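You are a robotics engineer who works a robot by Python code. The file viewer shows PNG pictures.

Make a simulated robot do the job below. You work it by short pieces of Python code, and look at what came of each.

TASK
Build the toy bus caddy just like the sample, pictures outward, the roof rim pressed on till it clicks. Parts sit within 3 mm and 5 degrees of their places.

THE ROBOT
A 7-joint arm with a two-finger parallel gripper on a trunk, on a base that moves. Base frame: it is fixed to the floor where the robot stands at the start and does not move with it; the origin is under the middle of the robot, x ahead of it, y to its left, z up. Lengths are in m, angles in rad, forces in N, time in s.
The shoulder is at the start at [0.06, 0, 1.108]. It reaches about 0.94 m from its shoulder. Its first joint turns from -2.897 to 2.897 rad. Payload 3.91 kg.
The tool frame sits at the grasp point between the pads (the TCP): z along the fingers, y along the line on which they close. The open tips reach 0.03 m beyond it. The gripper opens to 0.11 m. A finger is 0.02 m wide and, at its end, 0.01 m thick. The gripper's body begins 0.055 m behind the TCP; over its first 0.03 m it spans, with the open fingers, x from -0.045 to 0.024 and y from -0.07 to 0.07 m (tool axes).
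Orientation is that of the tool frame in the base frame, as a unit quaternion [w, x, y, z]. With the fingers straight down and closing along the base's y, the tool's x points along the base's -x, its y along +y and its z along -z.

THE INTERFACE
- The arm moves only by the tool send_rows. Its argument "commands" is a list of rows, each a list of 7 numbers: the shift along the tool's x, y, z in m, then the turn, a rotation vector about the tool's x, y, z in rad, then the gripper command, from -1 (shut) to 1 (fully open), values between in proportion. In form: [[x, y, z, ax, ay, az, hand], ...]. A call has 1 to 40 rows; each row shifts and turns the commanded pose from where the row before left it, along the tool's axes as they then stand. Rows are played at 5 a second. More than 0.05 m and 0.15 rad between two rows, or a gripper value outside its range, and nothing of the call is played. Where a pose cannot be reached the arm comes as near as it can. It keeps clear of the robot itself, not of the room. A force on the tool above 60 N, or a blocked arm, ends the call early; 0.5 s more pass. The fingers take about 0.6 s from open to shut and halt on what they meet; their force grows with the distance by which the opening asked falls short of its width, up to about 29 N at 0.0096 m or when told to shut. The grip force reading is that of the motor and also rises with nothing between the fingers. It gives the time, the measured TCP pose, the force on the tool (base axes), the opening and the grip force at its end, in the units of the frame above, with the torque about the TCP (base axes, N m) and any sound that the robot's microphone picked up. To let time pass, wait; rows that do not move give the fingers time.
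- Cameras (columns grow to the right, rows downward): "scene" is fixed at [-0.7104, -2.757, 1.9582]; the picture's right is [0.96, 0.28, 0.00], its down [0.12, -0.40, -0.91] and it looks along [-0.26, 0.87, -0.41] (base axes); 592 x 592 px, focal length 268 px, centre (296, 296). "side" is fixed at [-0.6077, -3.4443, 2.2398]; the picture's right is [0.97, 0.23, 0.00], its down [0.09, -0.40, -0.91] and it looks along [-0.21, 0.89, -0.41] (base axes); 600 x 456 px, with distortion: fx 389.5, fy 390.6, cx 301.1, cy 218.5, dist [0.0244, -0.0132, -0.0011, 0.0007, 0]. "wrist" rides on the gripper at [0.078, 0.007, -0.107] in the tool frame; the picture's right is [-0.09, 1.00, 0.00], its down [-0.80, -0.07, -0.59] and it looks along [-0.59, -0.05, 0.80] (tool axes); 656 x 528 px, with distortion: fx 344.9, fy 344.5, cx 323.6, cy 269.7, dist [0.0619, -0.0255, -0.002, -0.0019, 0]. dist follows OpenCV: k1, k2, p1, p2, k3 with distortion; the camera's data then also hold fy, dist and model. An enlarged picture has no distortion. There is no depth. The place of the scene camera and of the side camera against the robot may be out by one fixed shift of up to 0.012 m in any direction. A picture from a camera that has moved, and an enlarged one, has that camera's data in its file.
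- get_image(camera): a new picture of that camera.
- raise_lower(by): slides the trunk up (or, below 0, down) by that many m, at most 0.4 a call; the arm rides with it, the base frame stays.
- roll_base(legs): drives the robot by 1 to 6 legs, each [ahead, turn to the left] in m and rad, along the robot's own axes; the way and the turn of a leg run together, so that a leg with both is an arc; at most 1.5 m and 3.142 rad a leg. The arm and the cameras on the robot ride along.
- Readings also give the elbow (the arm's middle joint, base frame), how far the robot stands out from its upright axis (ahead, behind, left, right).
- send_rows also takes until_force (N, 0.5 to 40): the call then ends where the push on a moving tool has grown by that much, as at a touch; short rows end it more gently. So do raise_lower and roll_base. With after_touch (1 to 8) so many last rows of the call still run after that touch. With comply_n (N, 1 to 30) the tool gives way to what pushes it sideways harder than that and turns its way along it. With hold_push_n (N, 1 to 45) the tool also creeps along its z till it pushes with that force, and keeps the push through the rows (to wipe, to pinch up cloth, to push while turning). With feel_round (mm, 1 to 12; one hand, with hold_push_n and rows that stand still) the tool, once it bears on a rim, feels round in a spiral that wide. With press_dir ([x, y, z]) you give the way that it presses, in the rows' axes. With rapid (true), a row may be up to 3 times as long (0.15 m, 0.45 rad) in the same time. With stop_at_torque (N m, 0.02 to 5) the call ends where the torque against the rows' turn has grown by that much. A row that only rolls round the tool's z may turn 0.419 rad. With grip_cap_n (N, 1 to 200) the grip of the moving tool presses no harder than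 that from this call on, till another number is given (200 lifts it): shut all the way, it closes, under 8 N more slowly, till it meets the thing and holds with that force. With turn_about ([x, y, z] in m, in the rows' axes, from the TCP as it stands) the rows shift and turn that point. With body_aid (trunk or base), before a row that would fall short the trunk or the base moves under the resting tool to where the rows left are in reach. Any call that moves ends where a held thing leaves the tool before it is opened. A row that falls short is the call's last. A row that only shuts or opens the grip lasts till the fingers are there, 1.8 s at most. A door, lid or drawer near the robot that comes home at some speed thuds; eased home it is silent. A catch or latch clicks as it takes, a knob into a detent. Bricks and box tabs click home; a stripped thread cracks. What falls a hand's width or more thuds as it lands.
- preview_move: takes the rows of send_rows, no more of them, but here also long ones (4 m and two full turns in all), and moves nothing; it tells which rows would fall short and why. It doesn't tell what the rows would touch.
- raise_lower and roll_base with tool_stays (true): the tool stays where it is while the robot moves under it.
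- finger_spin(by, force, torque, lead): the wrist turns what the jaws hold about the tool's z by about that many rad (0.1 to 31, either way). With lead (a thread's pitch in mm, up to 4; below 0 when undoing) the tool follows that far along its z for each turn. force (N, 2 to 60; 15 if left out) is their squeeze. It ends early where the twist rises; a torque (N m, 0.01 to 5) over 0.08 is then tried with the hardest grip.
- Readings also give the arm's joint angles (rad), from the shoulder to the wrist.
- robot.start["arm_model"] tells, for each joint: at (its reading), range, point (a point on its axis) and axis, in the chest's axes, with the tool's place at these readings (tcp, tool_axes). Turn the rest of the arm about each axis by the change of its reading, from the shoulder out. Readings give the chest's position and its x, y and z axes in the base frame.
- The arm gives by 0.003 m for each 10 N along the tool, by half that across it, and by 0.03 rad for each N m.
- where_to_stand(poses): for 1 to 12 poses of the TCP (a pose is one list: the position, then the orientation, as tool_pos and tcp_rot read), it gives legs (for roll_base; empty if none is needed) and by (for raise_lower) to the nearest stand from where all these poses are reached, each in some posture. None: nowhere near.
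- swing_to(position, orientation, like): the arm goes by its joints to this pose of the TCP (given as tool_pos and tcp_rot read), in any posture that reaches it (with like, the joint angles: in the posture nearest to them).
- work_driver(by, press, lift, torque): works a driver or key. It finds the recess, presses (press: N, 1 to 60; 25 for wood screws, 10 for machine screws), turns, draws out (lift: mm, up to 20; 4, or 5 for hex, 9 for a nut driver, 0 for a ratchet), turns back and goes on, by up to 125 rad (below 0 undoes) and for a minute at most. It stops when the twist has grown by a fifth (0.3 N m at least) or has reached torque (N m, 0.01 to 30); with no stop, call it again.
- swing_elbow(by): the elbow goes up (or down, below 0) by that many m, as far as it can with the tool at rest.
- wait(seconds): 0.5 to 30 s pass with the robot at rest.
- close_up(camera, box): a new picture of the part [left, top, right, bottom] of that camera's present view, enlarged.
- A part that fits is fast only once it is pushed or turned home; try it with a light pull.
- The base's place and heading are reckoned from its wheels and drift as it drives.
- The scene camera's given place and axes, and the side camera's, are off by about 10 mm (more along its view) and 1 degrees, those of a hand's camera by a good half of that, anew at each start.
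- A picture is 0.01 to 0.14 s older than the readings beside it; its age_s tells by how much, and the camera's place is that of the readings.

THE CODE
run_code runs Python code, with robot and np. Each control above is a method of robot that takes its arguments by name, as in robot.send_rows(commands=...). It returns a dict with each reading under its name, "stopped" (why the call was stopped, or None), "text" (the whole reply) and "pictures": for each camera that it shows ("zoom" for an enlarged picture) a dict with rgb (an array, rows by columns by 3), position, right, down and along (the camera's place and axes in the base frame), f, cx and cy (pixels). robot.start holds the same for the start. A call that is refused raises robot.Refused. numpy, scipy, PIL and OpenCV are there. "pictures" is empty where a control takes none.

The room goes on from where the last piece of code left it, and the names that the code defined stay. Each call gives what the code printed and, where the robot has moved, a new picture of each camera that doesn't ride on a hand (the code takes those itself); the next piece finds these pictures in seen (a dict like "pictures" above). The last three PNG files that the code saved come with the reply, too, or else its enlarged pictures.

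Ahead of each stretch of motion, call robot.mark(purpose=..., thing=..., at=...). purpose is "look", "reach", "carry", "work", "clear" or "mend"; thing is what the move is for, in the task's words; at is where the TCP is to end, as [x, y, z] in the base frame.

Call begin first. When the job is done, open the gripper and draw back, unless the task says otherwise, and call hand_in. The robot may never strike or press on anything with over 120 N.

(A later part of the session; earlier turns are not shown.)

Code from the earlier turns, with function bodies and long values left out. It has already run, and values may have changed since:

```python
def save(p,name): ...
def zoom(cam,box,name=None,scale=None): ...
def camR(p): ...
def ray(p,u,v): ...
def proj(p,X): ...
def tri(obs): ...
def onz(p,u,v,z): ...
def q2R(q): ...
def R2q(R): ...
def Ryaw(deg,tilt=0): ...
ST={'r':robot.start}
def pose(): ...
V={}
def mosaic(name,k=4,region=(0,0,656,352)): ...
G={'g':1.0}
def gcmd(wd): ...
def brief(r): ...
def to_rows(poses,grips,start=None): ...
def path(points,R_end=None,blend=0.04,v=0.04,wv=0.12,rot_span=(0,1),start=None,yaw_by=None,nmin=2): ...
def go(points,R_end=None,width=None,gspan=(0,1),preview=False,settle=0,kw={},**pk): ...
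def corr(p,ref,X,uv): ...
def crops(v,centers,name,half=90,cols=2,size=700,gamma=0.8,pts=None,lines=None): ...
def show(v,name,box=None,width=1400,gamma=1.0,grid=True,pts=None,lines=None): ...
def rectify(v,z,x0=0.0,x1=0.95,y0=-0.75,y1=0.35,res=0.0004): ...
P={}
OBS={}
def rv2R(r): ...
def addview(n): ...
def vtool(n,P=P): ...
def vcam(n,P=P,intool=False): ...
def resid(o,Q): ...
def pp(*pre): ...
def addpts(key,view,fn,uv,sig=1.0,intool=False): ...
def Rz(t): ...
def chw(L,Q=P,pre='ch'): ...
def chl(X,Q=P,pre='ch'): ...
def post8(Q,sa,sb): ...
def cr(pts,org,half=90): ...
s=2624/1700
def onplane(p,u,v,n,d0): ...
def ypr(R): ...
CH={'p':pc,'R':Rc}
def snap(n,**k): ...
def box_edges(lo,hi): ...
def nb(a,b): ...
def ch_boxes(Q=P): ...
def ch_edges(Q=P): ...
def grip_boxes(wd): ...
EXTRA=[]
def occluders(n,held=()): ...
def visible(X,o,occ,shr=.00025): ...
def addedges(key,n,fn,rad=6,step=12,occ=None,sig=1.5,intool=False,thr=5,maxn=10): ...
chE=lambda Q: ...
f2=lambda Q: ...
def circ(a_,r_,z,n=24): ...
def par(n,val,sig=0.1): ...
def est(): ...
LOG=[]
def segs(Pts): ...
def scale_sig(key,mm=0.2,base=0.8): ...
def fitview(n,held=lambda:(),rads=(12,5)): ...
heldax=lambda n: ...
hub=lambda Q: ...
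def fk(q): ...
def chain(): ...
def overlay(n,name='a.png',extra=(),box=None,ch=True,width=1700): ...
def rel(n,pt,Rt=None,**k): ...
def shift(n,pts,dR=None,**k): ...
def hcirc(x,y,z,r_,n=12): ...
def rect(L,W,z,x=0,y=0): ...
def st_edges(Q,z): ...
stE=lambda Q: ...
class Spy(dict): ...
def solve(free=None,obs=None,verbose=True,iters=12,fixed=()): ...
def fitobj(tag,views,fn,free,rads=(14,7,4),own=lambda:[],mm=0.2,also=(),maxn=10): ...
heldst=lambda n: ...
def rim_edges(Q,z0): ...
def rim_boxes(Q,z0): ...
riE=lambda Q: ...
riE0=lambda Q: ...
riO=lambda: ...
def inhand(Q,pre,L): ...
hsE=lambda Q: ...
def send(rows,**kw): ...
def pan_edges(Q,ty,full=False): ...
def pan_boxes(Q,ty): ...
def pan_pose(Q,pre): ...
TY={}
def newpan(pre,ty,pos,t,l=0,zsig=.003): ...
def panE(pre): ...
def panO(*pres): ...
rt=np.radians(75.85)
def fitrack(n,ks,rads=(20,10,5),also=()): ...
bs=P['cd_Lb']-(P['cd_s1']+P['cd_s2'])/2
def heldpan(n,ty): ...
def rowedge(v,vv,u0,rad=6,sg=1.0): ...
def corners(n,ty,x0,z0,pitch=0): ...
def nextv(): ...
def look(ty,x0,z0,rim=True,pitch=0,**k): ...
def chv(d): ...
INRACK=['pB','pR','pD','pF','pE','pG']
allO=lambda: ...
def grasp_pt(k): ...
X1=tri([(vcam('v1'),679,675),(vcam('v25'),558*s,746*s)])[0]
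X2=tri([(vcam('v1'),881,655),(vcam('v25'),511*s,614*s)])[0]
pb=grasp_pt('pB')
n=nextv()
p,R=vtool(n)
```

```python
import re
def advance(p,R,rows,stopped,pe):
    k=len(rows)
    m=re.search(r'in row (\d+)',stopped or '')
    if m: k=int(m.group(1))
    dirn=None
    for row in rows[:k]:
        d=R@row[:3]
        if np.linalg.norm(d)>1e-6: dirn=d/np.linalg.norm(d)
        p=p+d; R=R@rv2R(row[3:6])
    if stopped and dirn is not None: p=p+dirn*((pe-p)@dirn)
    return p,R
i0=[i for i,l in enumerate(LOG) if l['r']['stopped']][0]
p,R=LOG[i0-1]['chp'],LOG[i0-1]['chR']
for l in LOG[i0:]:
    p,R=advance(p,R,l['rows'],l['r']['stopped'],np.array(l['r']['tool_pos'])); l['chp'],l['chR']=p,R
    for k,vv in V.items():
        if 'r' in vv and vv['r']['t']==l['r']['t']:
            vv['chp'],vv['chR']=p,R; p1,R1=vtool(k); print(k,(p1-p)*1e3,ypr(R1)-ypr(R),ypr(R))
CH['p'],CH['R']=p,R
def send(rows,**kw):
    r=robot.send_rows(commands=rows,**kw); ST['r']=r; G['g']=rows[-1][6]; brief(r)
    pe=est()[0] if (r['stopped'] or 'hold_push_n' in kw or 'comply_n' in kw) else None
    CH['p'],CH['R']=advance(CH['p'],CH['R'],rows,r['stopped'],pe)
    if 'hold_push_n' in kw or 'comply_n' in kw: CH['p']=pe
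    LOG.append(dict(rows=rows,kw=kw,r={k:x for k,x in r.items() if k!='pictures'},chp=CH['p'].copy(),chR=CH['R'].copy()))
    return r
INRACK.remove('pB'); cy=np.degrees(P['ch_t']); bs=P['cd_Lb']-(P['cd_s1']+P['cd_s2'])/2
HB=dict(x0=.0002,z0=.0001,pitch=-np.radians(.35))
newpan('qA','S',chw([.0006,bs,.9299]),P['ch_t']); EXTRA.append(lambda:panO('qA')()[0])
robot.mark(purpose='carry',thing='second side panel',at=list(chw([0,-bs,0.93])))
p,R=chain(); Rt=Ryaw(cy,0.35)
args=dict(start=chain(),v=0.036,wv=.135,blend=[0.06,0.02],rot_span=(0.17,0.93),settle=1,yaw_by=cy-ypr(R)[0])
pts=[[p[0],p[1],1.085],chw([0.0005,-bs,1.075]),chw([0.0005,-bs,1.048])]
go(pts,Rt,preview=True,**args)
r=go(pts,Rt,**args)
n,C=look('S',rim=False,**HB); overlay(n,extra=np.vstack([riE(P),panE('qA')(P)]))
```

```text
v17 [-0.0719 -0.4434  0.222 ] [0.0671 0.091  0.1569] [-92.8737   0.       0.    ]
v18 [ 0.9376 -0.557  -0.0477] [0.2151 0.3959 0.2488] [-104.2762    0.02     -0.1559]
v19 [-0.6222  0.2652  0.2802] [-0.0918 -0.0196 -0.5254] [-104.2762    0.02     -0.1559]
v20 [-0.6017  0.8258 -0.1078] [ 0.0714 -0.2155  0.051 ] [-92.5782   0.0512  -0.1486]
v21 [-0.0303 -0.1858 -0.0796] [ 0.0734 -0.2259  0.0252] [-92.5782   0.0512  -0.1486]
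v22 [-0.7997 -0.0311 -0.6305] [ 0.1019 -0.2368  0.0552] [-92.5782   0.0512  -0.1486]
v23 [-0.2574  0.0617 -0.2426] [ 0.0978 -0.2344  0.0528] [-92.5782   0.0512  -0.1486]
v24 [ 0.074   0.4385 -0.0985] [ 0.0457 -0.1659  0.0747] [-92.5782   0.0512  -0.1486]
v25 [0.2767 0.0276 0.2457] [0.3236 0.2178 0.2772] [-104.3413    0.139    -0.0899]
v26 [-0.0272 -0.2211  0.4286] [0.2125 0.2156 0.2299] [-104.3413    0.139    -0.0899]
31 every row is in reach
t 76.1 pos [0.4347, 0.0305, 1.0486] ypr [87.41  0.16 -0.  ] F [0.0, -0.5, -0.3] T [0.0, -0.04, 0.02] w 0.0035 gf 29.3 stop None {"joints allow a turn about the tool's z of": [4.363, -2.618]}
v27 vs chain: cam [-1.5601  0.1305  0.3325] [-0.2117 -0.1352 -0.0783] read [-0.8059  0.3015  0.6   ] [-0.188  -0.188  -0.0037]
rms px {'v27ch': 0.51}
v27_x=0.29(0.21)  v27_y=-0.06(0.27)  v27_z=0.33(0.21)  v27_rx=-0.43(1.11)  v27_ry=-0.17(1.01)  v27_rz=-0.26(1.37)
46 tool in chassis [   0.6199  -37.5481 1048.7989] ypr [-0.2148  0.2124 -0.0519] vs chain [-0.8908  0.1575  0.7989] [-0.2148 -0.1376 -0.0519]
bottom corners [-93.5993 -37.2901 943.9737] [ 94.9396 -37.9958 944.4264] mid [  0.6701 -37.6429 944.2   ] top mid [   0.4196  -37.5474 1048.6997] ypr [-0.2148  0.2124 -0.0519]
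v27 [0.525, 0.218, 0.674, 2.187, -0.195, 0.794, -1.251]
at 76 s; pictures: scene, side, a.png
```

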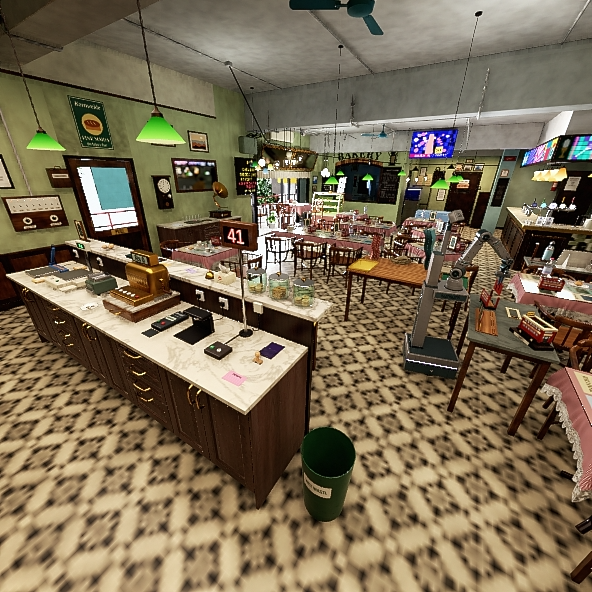

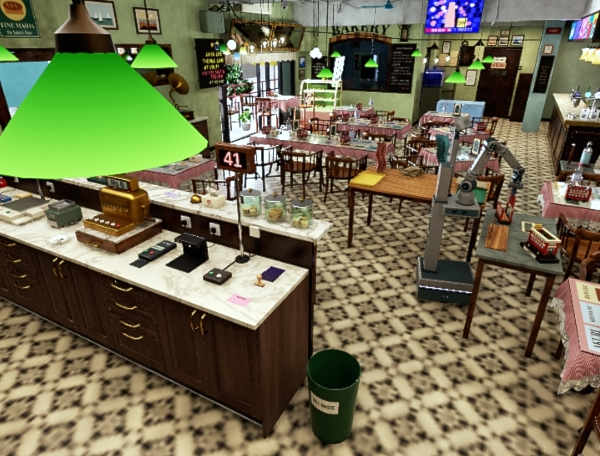

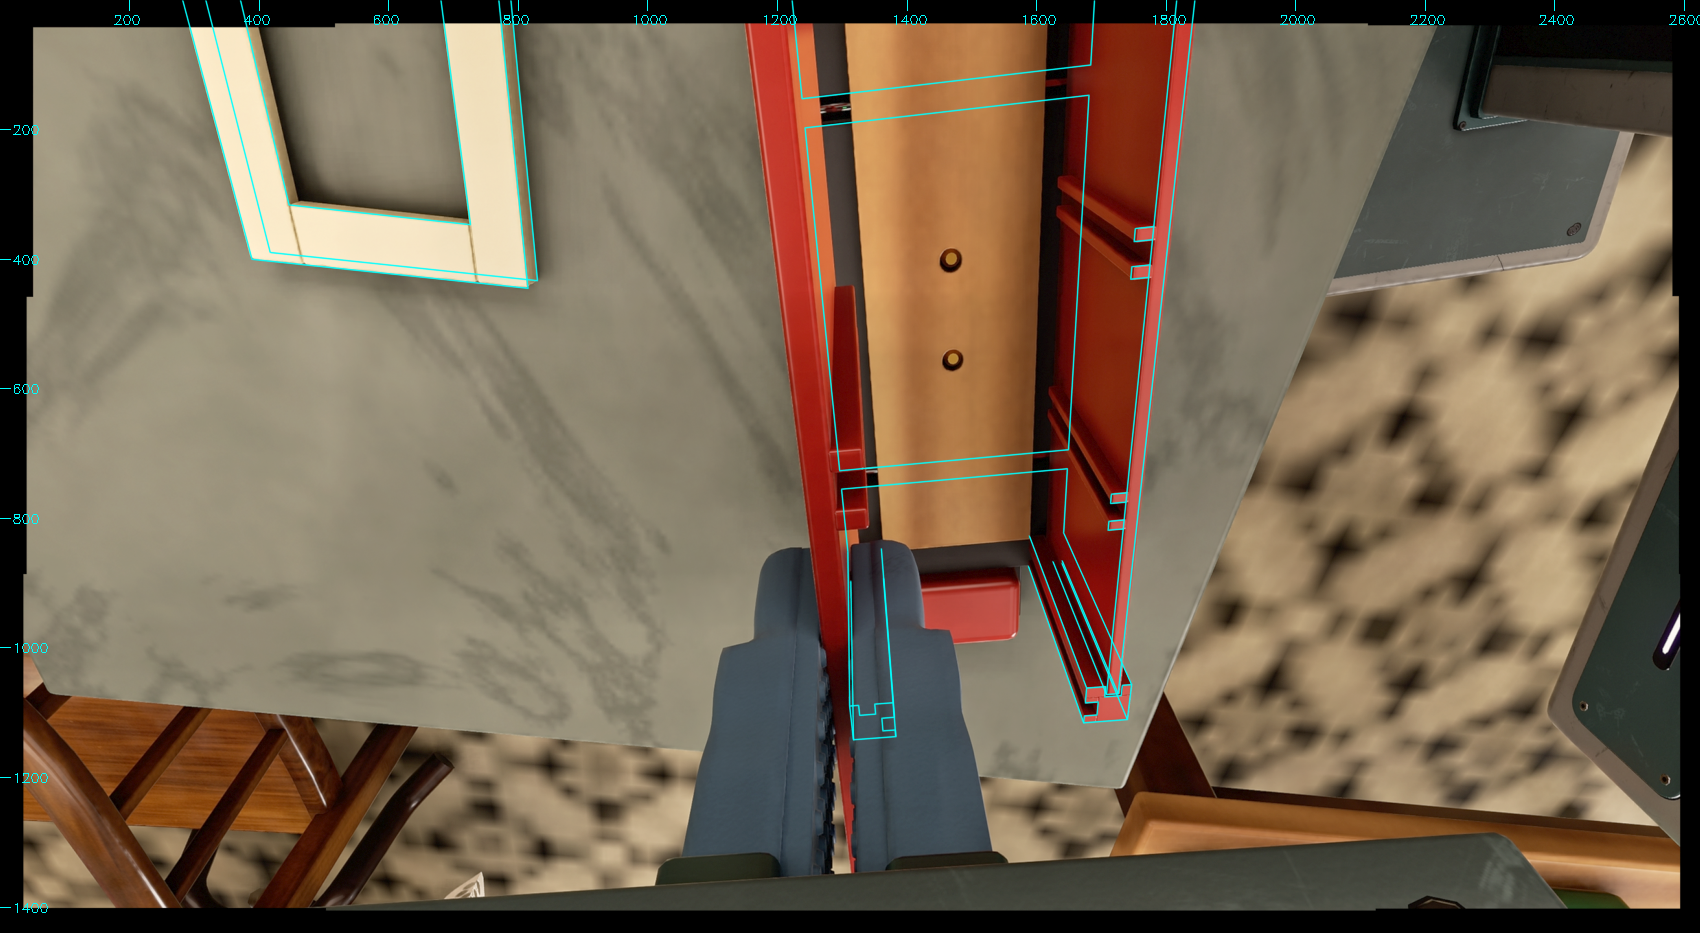

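```python
par('sc_x',P['ch_x']);par('sc_y',P['ch_y']);par('sc_t',P['ch_t']);par('sc_z',.8334)
scE=lambda Q:chw(st_edges(Q,Q['sc_z']),Q,'sc')[:4]
qA=EXTRA.pop()
for k in ('v20','v21','v22','v23','v24'):
    addedges(k+'sc',k,scE,rad=5,occ=occluders(k,heldpan(k,'S')())[:2]+heldpan(k,'S')(),maxn=14); scale_sig(k+'sc')
EXTRA[:]=[lambda:(np.array([P['sc_x'],P['sc_y'],0]),Rz(P['sc_t']),[nb([-P['sd_L'],-P['sd_W'],.82],[P['sd_L'],P['sd_W'],P['sc_z']])]+[nb([a_*.06-.018,b_*.045,.8],[a_*.06+.018,b_*.058,.836]) for a_ in (1,-1) for b_ in (1,-1)]),qA]
solve(['sc_'],[k for k in OBS if k.endswith('sc')]); pp('sc')
REF={'ch':chE,'sc':scE,'ri':riE,'qA':panE('qA')}
def fitall(n,held,rads=(14,7,4),tags=None):
    for rad in rads:
        keys=[]
        for tag,fn in REF.items():
            if tags and tag not in tags: continue
            if addedges(n+tag,n,fn,rad=rad,occ=occluders(n,list(held())+(riO() if 'ri' in REF else [])),maxn=12): scale_sig(n+tag,.3 if tag=='ri' else .2); keys.append(n+tag)
        solve([n+'_'],keys,verbose=rad==rads[-1])
    pp(n+'_'); p,R=vtool(n); print('vs chain',chl(p)*1e3-chl(V[n]['chp'])*1e3,ypr(R)-ypr(V[n]['chR']))
fitall(n,heldpan(n,'S'),rads=(5,4)); solve(verbose=False); pp('he','ch','sc','qA',n+'_'); print('qA in ch',chl(pan_pose(P,'qA')[0])*1e3)
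def look(ty,x0,z0,pitch=0,**k):
    n=nextv(); v=snap(n,**k); fitall(n,heldpan(n,ty),rads=(8,5,4))
    C=corners(n,ty,x0,z0,pitch); print(n,v['joints']); overlay(n,extra=np.vstack([f(P) for t,f in REF.items() if t!='ch']),width=1100); return n,C
C=corners(n,'S',**HB)
ct=vcam(n,P,True); v=V[n]
for nm,z,pts in [('top-',.0004,[(1151,55),(1174,250),(1215,555),(1250,830),(1295,1220),(1312,1335)]),('top+',.0006,[(1215,55),(1236,250)]),('bot+',.1045,[(1255,55),(1272,250),(1325,832)])]:
    print(nm); print(np.array([onz(ct,rowedge(v,vv,u,3),vv,z) for u,vv in pts])[:,:2].T*1e3)
crops(v,[(1300,760),(V['v20'],1300,760)],'b.png',half=110)
```

```text
rms px {'v20sc': 0.17, 'v21sc': 0.15, 'v22sc': 0.36, 'v23sc': 0.21, 'v24sc': 0.72}
sc_x=397.32(0.03)  sc_y=32.31(0.12)  sc_t=1527.80(0.53)  sc_z=833.89(0.19)
rms px {'v27ch': 0.74, 'v27sc': 1.35, 'v27ri': 0.6, 'v27qA': 1.42}
v27_x=0.85(0.12)  v27_y=-0.35(0.16)  v27_z=0.22(0.10)  v27_rx=1.21(0.70)  v27_ry=1.98(0.56)  v27_rz=0.53(0.33)
vs chain [-0.1484  0.332   0.6884] [-0.1694 -0.2259  0.0757]
he_x=0.66(0.12)  he_y=0.41(0.09)  he_z=0.79(0.51)  he_rx=1.28(0.39)  he_ry=-5.42(0.41)  he_rz=3.92(0.51)  he_f=-1.57(0.41)
ch_x=397.02(0.10)  ch_y=31.34(0.10)  ch_t=1528.65(0.46)
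sc_x=397.28(0.11)  sc_y=32.02(0.12)  sc_t=1527.74(0.69)  sc_z=833.54(0.54)
qA_x=358.18(0.21)  qA_y=33.60(0.29)  qA_z=929.86(0.76)  qA_t=1528.54(1.21)  qA_l=8.74(40.08)  qA_p=-0.02(0.70)
v27_x=0.33(0.19)  v27_y=-0.15(0.26)  v27_z=0.21(0.15)  v27_rx=0.71(1.02)  v27_ry=0.20(0.76)  v27_rz=-0.09(0.52)
qA in ch [  0.6212  38.9079 929.8649]
bottom corners [-93.6251 -37.3748 943.7486] [ 94.9835 -38.0161 944.4131] mid [  0.6792 -37.6955 944.0809] top mid [   0.3112  -37.6438 1048.5802] ypr [-0.195   0.1482 -0.0276]
top-
[[ 79.4239  68.9072  48.9869  26.0449 -19.2027 -36.7909]
 [ -2.1149  -2.0988  -2.1062  -2.0947  -2.0683  -2.0516]]
top+
[[79.0573 68.5232]
 [ 1.8086  1.8041]]
bot+
[[ 78.7805  58.0339 -26.908 ]
 [  1.7971   1.8177   1.9241]]
at 76 s; pictures: b.png
```

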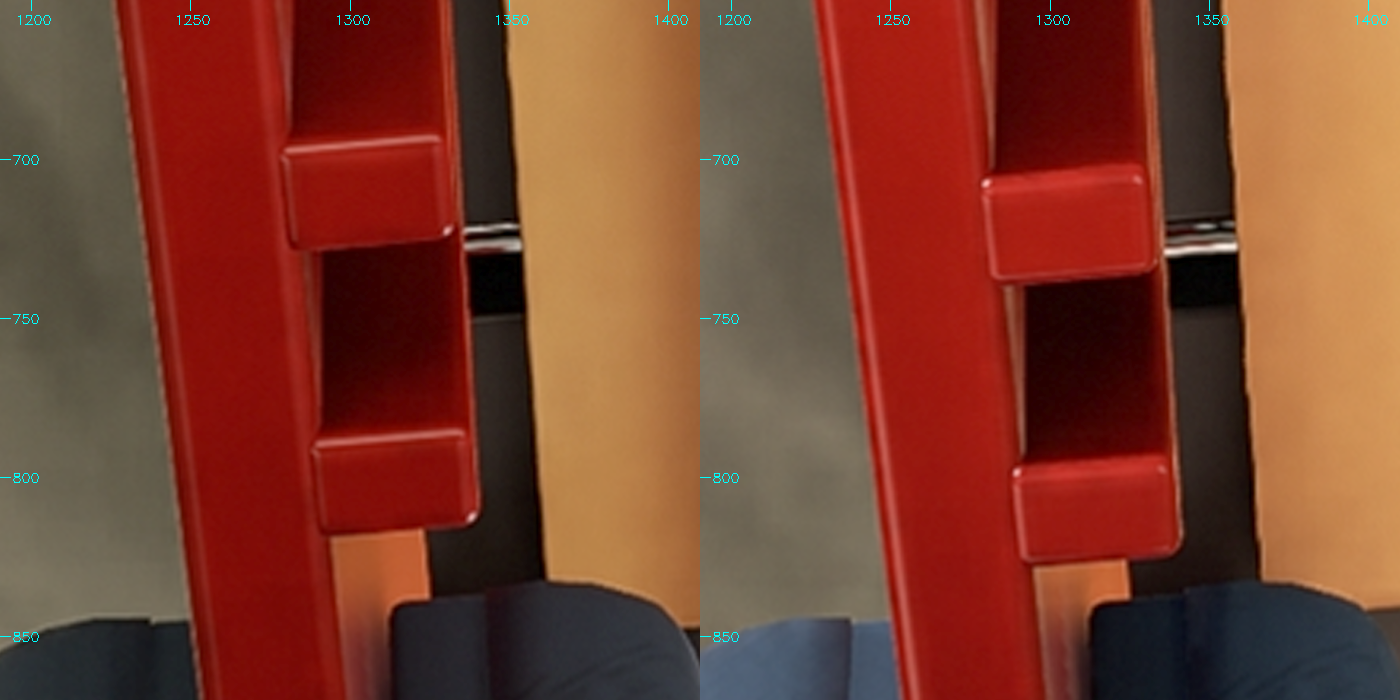

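```python
def corners(n,ty,x0,z0,pitch=0,y0=-.00012):
    p,R=vtool(n); L,H=P[ty+'d_L'],P[ty+'d_H']
    C=chl((np.array([[L,0,H],[-L,0,H],[L,0,0],[-L,0,0]])@rv2R([0,pitch,0]).T+[x0,y0,z0])@R.T+p); print('bottom corners',C[0]*1e3,C[1]*1e3,'mid',C[:2].mean(0)*1e3,'top mid',C[2:].mean(0)*1e3,'ypr',ypr(R)-[np.degrees(P['ch_t']),0,0]); return C
p,R=vtool(n)
r=shift(n,[p+chv([-.0004,-.0002,-.003]),p+chv([-.0004,-.0002,-.0112])],v=0.003,blend=.001,kw=dict(until_force=4),settle=1)
n,C=look('S',**HB)
```

```text
t 77.7 pos [0.4368, 0.0299, 1.036] ypr [87.41  0.16 -0.  ] F [0.1, 0.6, -1.8] T [-0.01, -0.02, 0.0] w 0.0035 gf 29.0 stop None {"joints allow a turn about the tool's z of": [4.538, -2.618]}
v28 vs chain: cam [-1.7681 -0.1314  0.0051] [-0.1796 -0.197   0.0215] read [ 1.1111  0.1095 -0.8   ] [-0.188  -0.188  -0.0037]
rms px {'v28ch': 0.59, 'v28sc': 0.34, 'v28ri': 0.46, 'v28qA': 0.78}
v28_x=0.31(0.11)  v28_y=-0.12(0.13)  v28_z=0.70(0.09)  v28_rx=0.01(0.62)  v28_ry=-0.99(0.54)  v28_rz=-0.36(0.31)
vs chain [-0.1315  0.0156  0.2982] [-0.2048 -0.1957 -0.0474]
bottom corners [-94.1959 -38.5663 932.1774] [ 94.4128 -39.2063 932.8217] mid [  0.1085 -38.8863 932.4995] top mid [  -0.2482  -38.7986 1036.9989] ypr [-0.1947  0.1543 -0.0474]
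v28 [0.511, 0.244, 0.661, 2.197, -0.222, 0.763, -1.229]
at 78 s; pictures: scene, side, a.png
```

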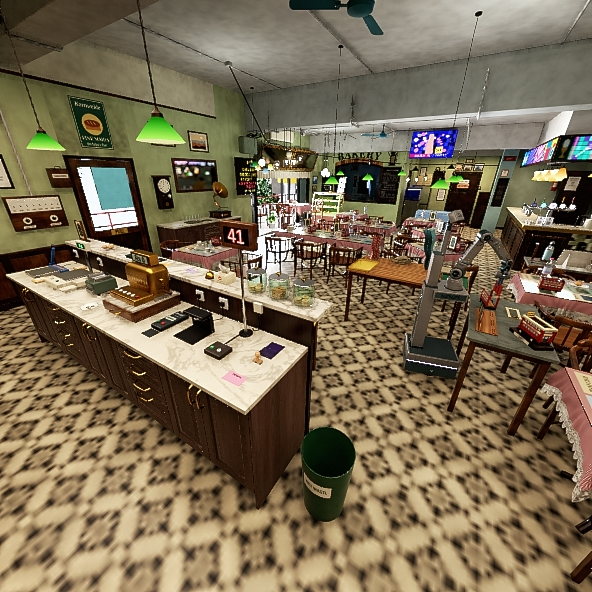

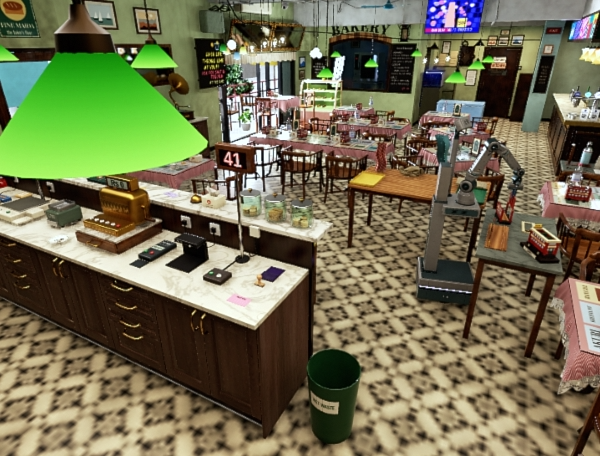

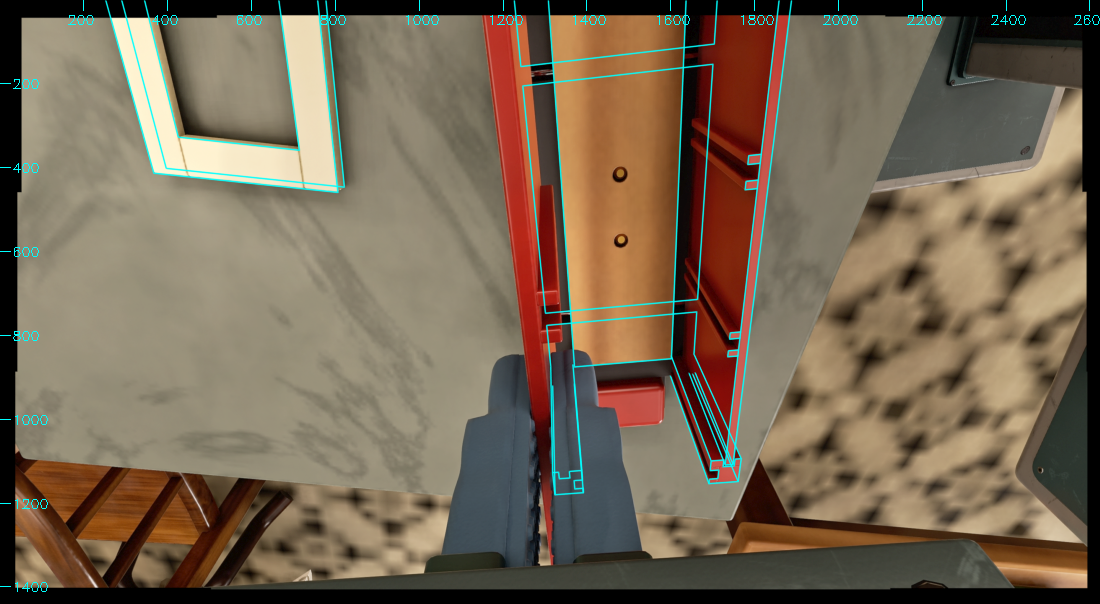

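```python
p,R=vtool(n)
r=shift(n,[p+chv([0,.00035,-.0005]),p+chv([0,.00035,-.010])],v=0.0018,blend=.0003,kw=dict(until_force=3),settle=1)
n,C=look('S',**HB)
```

```text
t 79.7 pos [0.4368, 0.0296, 1.0261] ypr [87.41  0.16 -0.  ] F [0.8, -0.6, -1.0] T [-0.02, -0.01, 0.04] w 0.0035 gf 28.8 stop None {"joints allow a turn about the tool's z of": [4.538, -2.618]}
v29 vs chain: cam [-1.2617  0.5667 -0.0335] [-0.076  -0.0903 -0.0349] read [ 1.4608 -0.2052 -0.7   ] [-0.188  -0.188  -0.0037]
rms px {'v29ch': 0.61, 'v29sc': 0.38, 'v29ri': 0.36, 'v29qA': 0.83}
v29_x=-0.08(0.10)  v29_y=0.05(0.11)  v29_z=0.62(0.09)  v29_rx=0.45(0.57)  v29_ry=-0.50(0.54)  v29_rz=-0.65(0.31)
vs chain [ 0.2276 -0.0093  0.2512] [-0.1693 -0.166  -0.0471]
bottom corners [-93.8912 -38.2985 922.1791] [ 94.7182 -38.8219 922.7257] mid [  0.4135 -38.5602 922.4524] top mid [   0.1109  -38.4735 1026.9519] ypr [-0.1593  0.184  -0.0471]
v29 [0.497, 0.267, 0.649, 2.208, -0.246, 0.735, -1.206]
at 80 s; pictures: scene, side, a.png
```

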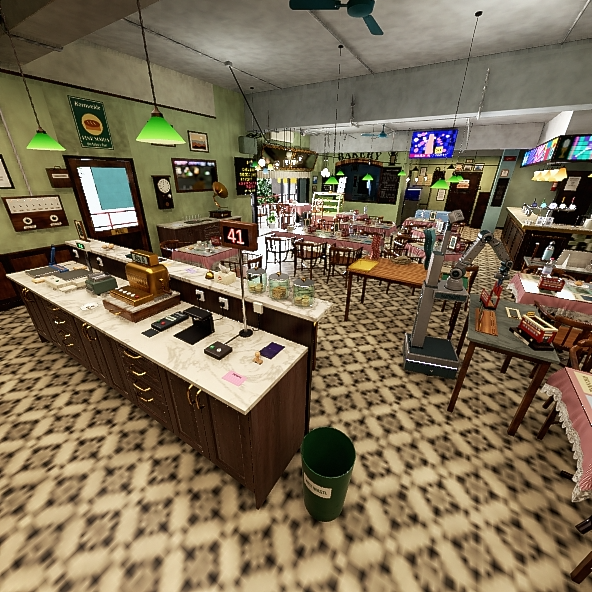

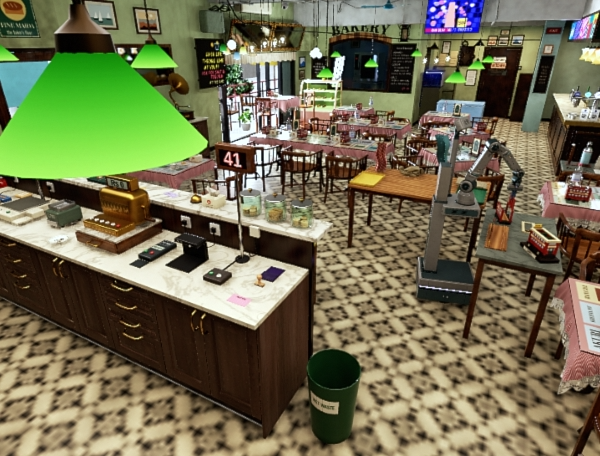

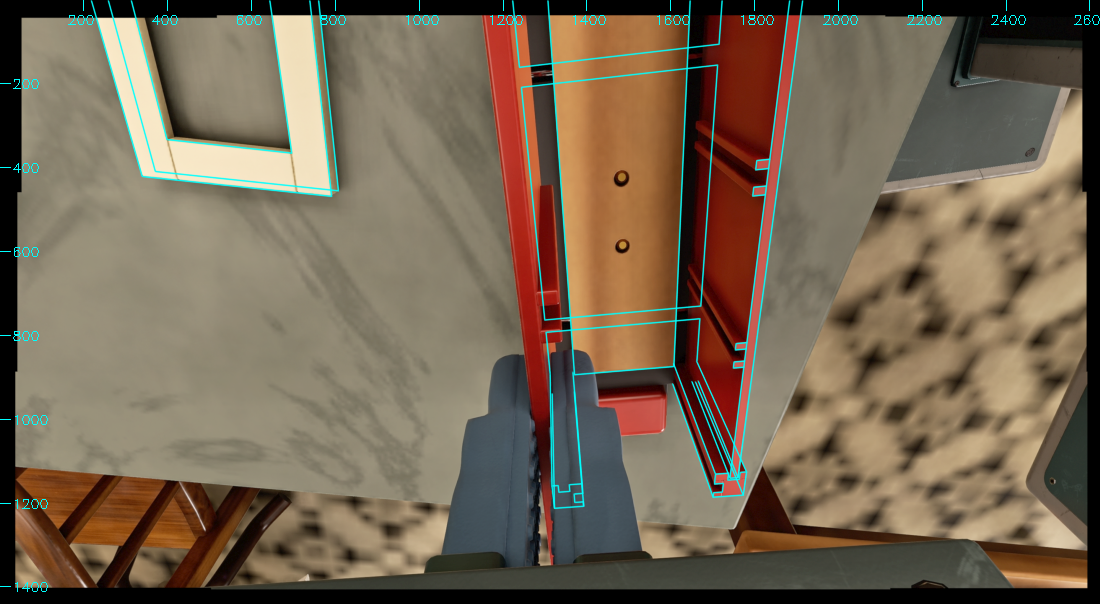

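```python
p,R=vtool(n)
r=shift(n,p+chv([0,0,-.1005]),v=0.005,kw=dict(until_force=6),settle=1)
n,C=look('S',**HB)
pf=grasp_pt('pF'); print(pf)
p,R=chain()
go([[p[0],p[1],1.0],[pf[0]+.012,pf[1]+0.02,0.995],pf+[0,0,0.04],pf],Ryaw(np.degrees(rt)),start=chain(),blend=[0.035,0.035,.01],rot_span=(0.2,0.85),preview=True)
```

```text
t 84.7 pos [0.4365, 0.0304, 0.9296] ypr [87.41  0.16 -0.  ] F [-0.9, 0.3, -0.3] T [-0.1, 0.0, 0.03] w 0.0035 gf 29.1 stop stopped in row 22: the force on the tool changed by as much as was asked; the commanded pose now lies on the row's line, as far along as the tool got {"joints allow a turn about the tool's z of": [5.585, -2.618], 'stopped in row 22': "the force on the tool changed by as much as was asked; the commanded pose now lies on the row's line, as far along as the tool got"}
v30 vs chain: cam [-1.001   0.035  -0.0112] [-0.1986 -0.0291  0.0183] read [1.1608 0.5948 0.0112] [-0.188  -0.188  -0.0037]
rms px {'v30ch': 0.98, 'v30sc': 0.64, 'v30ri': 0.59, 'v30qA': 1.06}
v30_x=0.35(0.08)  v30_y=-0.83(0.06)  v30_z=0.72(0.08)  v30_rx=-0.38(0.47)  v30_ry=-0.73(0.69)  v30_rz=0.49(0.30)
vs chain [-0.4932 -0.4473  0.7172] [-0.1653 -0.0885 -0.0356]
bottom corners [-94.7537 -38.7218 825.5614] [ 93.8562 -39.232  825.8529] mid [ -0.4487 -38.9769 825.7071] top mid [ -0.6101 -38.9115 930.207 ] ypr [-0.1552  0.2615 -0.0356]
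v30 [0.328, 0.482, 0.471, 2.267, -0.482, 0.485, -0.995]
[ 0.2499 -0.2489  0.9161]
13 every row is in reach
at 85 s; pictures: scene, side, a.png
```

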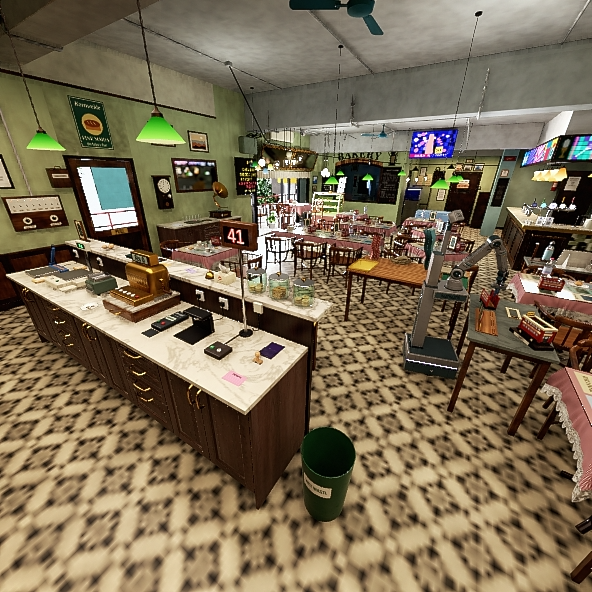

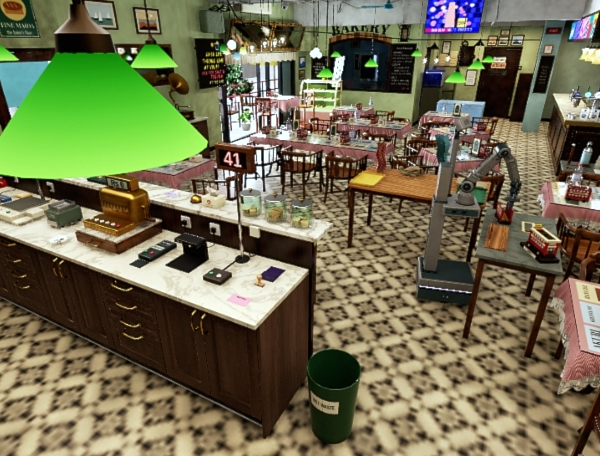

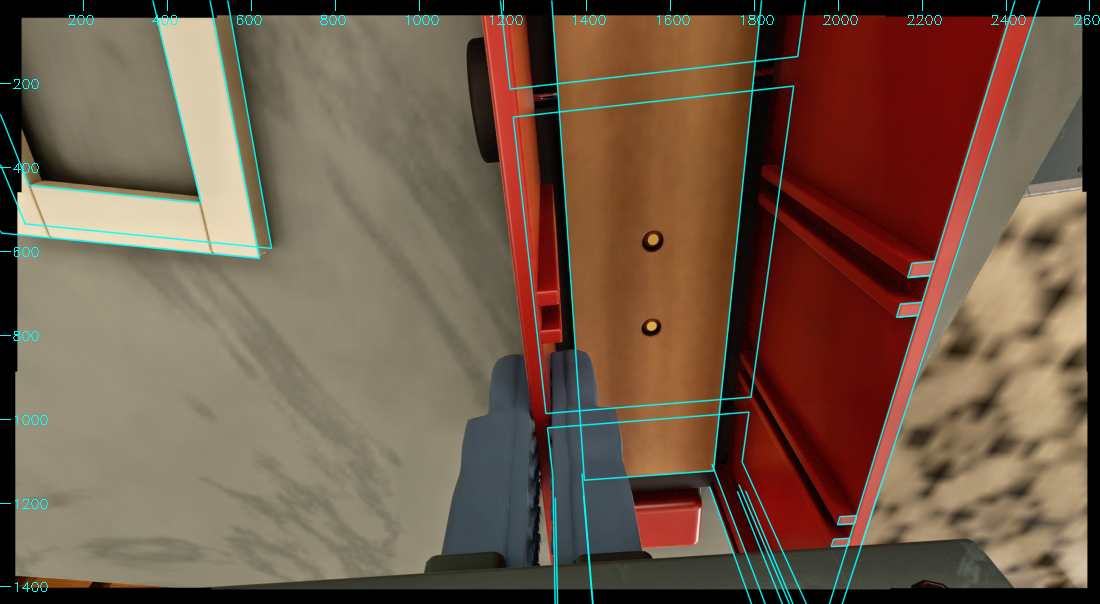

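```python
robot.mark(purpose='clear',thing='second side panel',at=list(chw([0,-bs,0.98])))
r=send([[0,0,0,0,0,0,gcmd(0.022)]])
newpan('qB','S',chw([-.0005,-.0388,.9299]),P['ch_t']+np.pi); EXTRA.append(lambda:panO('qB')()[0]); REF['qB']=panE('qB')
robot.mark(purpose='reach',thing='front panel',at=list(pf))
p,R=chain()
r=go([[p[0],p[1],1.0],[pf[0]+.012,pf[1]+0.02,0.995],pf+[0,0,0.04]],Ryaw(np.degrees(rt)-.1),start=chain(),blend=[0.03,0.035],rot_span=(0.2,0.85),width=0.03,gspan=(0.3,0.7),settle=1,v=.045)
n=nextv(); v=snap(n); fitrack(n,['pF','pE','pD'],rads=(12,7,4)); print(r['joint angles'])
overlay(n,extra=np.vstack([panE(k)(P) for k in INRACK]))
```

```text
t 85.2 pos [0.4365, 0.0304, 0.9296] ypr [87.41  0.16 -0.  ] F [0.2, -0.3, 0.5] T [-0.01, 0.04, 0.0] w 0.0222 gf 0.1 stop None {'mean force': [0.12, -0.29, 0.34], "joints allow a turn about the tool's z of": [5.585, -2.618]}
t 88.1 pos [0.2524, -0.2497, 0.9573] ypr [75.62 -0.02 -0.16] F [-0.5, -0.2, -0.4] T [0.01, 0.04, 0.0] w 0.0282 gf 0.1 stop None {"joints allow a turn about the tool's z of": [6.283, -1.92]}
v31 vs chain: cam [ 0.6606  1.3697 -0.014 ] [ 0.1043 -0.115  -0.2337] read [ 2.5107 -0.7978  1.1856] [-0.1307 -0.0203 -0.1608]
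rms px {'v31pF': 1.43, 'v31pE': 0.93, 'v31pD': 1.25}
v31_x=-0.86(0.07)  v31_y=-0.88(0.13)  v31_z=-0.15(0.28)  v31_rx=-1.25(1.32)  v31_ry=-2.25(0.91)  v31_rz=3.10(0.43)
[ 0.2506 -0.2495  0.9565] [75.9148 -0.0298 -0.3397]
[1.197, 0.278, 0.305, 2.454, -0.192, 0.426, -2.049]
at 88 s; pictures: scene, side, a.png
```

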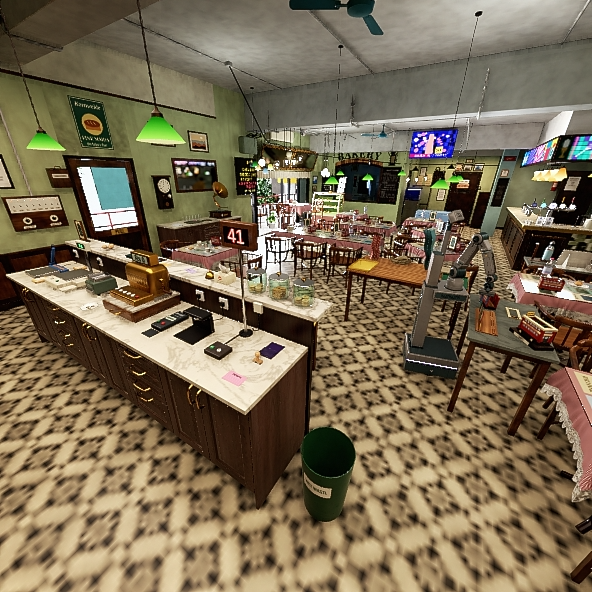

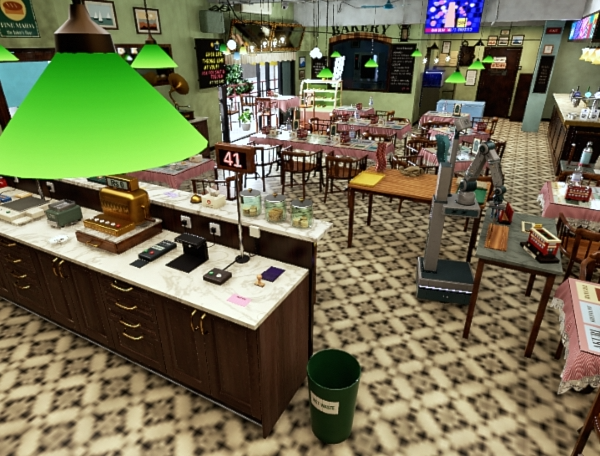

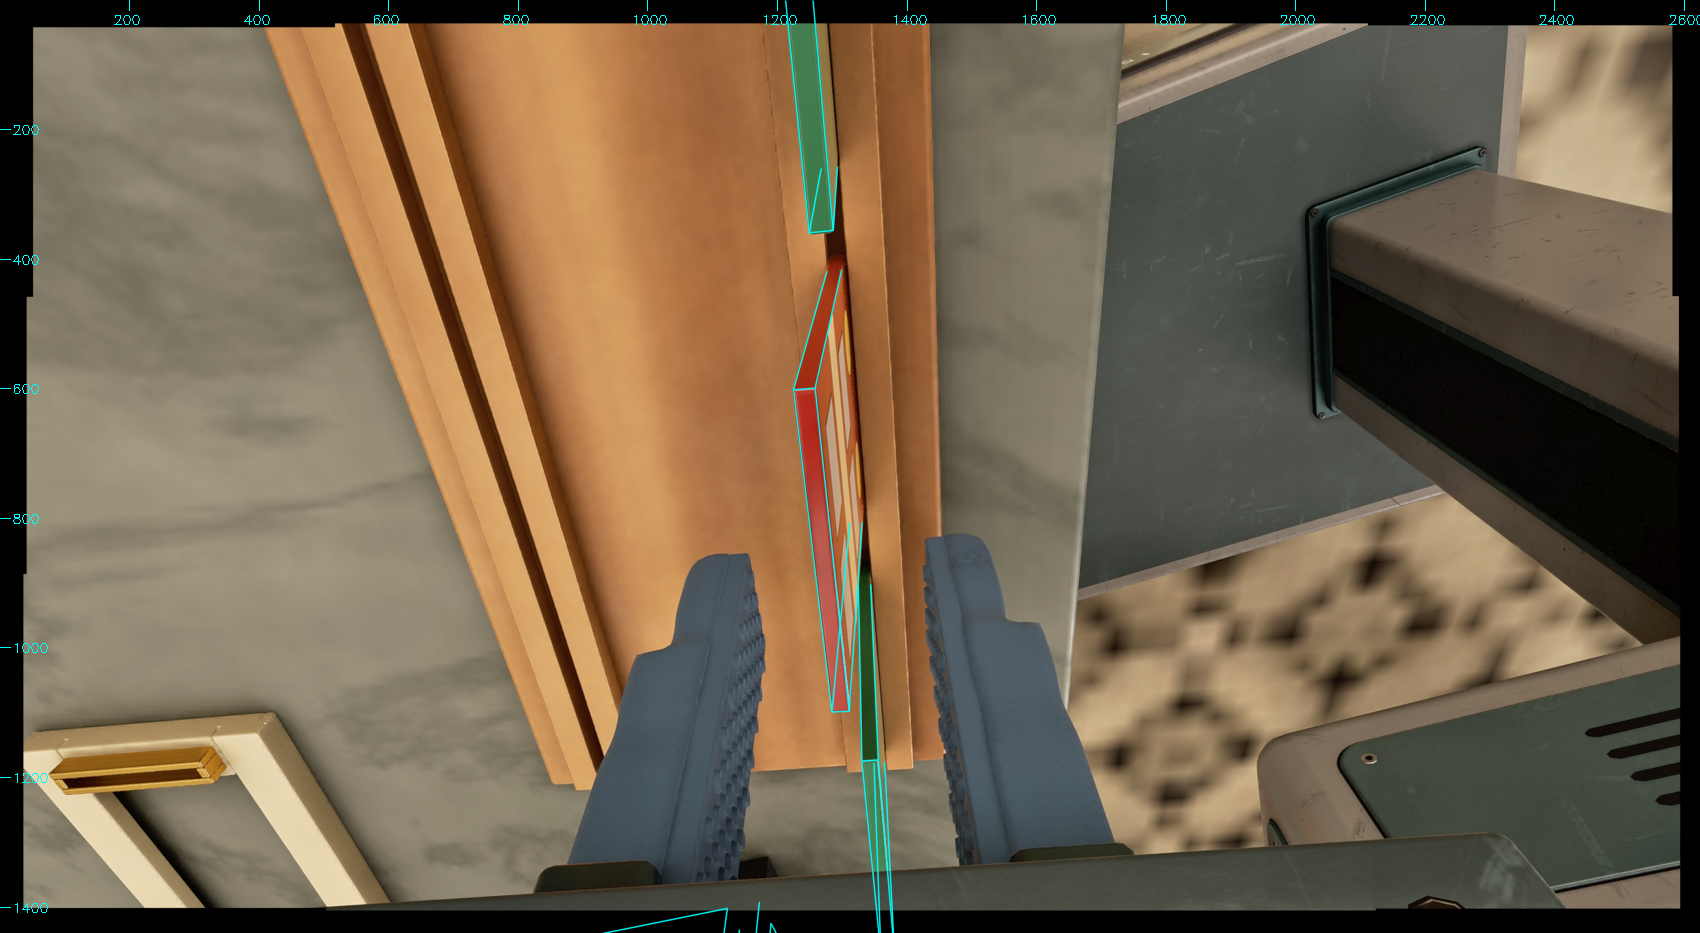

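```python
fitobj('ri',[n],riE,[n+'_'],rads=(8,4),own=riO,mm=.3,also=[n+k for k in INRACK]); solve(verbose=False); pp('he','pF',n+'_')
pf=grasp_pt('pF'); p,R=vtool(n); print((pf-p)@R*1e3)
r=shift(n,pf,v=0.012,width=0.02,settle=1)
r=send([[0,0,0,0,0,0,-1]])
assert 0.002<r['grip_width']<0.005
INRACK.remove('pF')
n=nextv(); v=snap(n); fitrack(n,['pD'],rads=(10,5)); p,R=vtool(n); print('top in tool',(pan_pose(P,'pF')[0]-p)@R*1e3,ypr(R)); nF=n
cy=np.degrees(P['ch_t']); ae=P['cd_La']-(P['cd_e1']+P['cd_e2'])/2; print(ae)
robot.mark(purpose='carry',thing='front panel',at=list(chw([ae,0,0.93])))
p,R=chain(); Rt=Ryaw(cy-90.1)
args=dict(start=chain(),v=0.04,wv=.13,blend=[0.04,0.08,0.02],rot_span=(0.2,0.88),settle=1)
pts=[[p[0],p[1],1.01],[0.335,-0.19,1.078],chw([ae,0,1.075]),chw([ae,0,1.048])]
go(pts,Rt,preview=True,**args)
r=go(pts,Rt,**args)
n,C=look('E',0,0); overlay(n,extra=np.vstack([f(P) for t,f in REF.items() if t!='ch']))
crops(V[n],[(1270,430),(1270,750)],'b.png',half=110)
```

```text
rms px {'v31ri': 0.87, 'v31pD': 1.9, 'v31pF': 1.53, 'v31pE': 1.31}
he_x=0.74(0.11)  he_y=0.46(0.09)  he_z=0.65(0.51)  he_rx=1.49(0.35)  he_ry=-5.39(0.38)  he_rz=3.95(0.48)  he_f=-1.70(0.39)
pF_x=254.37(0.14)  pF_y=-249.85(0.14)  pF_z=916.26(0.53)  pF_t=1320.49(1.15)  pF_l=46.41(1.23)  pF_p=0.23(0.64)
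v31_x=-0.72(0.16)  v31_y=-0.88(0.20)  v31_z=0.42(0.25)  v31_rx=-0.84(1.10)  v31_ry=-1.03(0.69)  v31_rz=0.32(0.53)
[-0.5088  1.2564 40.8635]
t 89.7 pos [0.2494, -0.2487, 0.9152] ypr [75.78 -0.09 -0.07] F [-0.3, -1.3, 0.1] T [0.01, 0.0, 0.0] w 0.0194 gf 0.2 stop None {"joints allow a turn about the tool's z of": [6.283, -1.92]}
t 90.3 pos [0.2495, -0.2487, 0.9152] ypr [75.78 -0.09 -0.07] F [0.2, 0.2, -0.3] T [0.03, -0.02, -0.04] w 0.0035 gf 29.1 stop None {'mean force': [0.23, 0.23, -0.02], "joints allow a turn about the tool's z of": [6.283, -1.92]}
v32 vs chain: cam [0.0819 0.5069 0.7928] [ 0.0526 -0.1555 -0.087 ] read [ 0.5128 -0.5782 -0.0458] [ 0.0302 -0.0905 -0.0704]
rms px {'v32pD': 0.94}
v32_x=-0.02(0.12)  v32_y=-0.56(0.18)  v32_z=-0.18(0.39)  v32_rx=-0.17(1.45)  v32_ry=-0.55(1.26)  v32_rz=0.18(1.41)
[ 0.2493 -0.2487  0.9154] [75.8018 -0.1212 -0.1117]
top in tool [-0.1592 -5.2316 -0.8061] [75.8018 -0.1212 -0.1117]
0.09949688446414444
17 every row is in reach
t 94.4 pos [0.4024, 0.1307, 1.0479] ypr [-2.41 -0.11  0.  ] F [0.7, 0.4, -0.2] T [-0.01, 0.05, -0.02] w 0.0035 gf 29.1 stop None {"joints allow a turn about the tool's z of": [2.443, -4.538]}
v33 vs chain: cam [0.5523 0.8374 0.3805] [ 0.2174 -0.1179 -0.0297] read [ 1.2402 -0.1213 -0.1   ] [ 0.1037 -0.1145  0.0024]
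rms px {'v33ch': 1.06, 'v33sc': 0.4, 'v33ri': 0.39, 'v33qA': 2.26, 'v33qB': 0.47}
v33_x=-0.91(0.05)  v33_y=-0.77(0.06)  v33_z=-0.33(0.09)  v33_rx=-0.73(0.28)  v33_ry=-1.04(0.29)  v33_rz=0.07(0.18)
vs chain [-0.4133 -0.0015 -0.1863] [ 0.1647 -0.1776 -0.053 ]
bottom corners [ 98.8296  33.032  943.211 ] [ 98.9049 -33.6832 943.4178] mid [ 98.8673  -0.3256 943.3144] top mid [  98.9636   -0.0016 1047.8139] ypr [-89.9353  -0.1776  -0.053 ]
v33 [0.515, 0.251, 0.979, 2.22, -0.293, 0.801, 0.698]
at 94 s; pictures: scene, side, a.png, b.png
```

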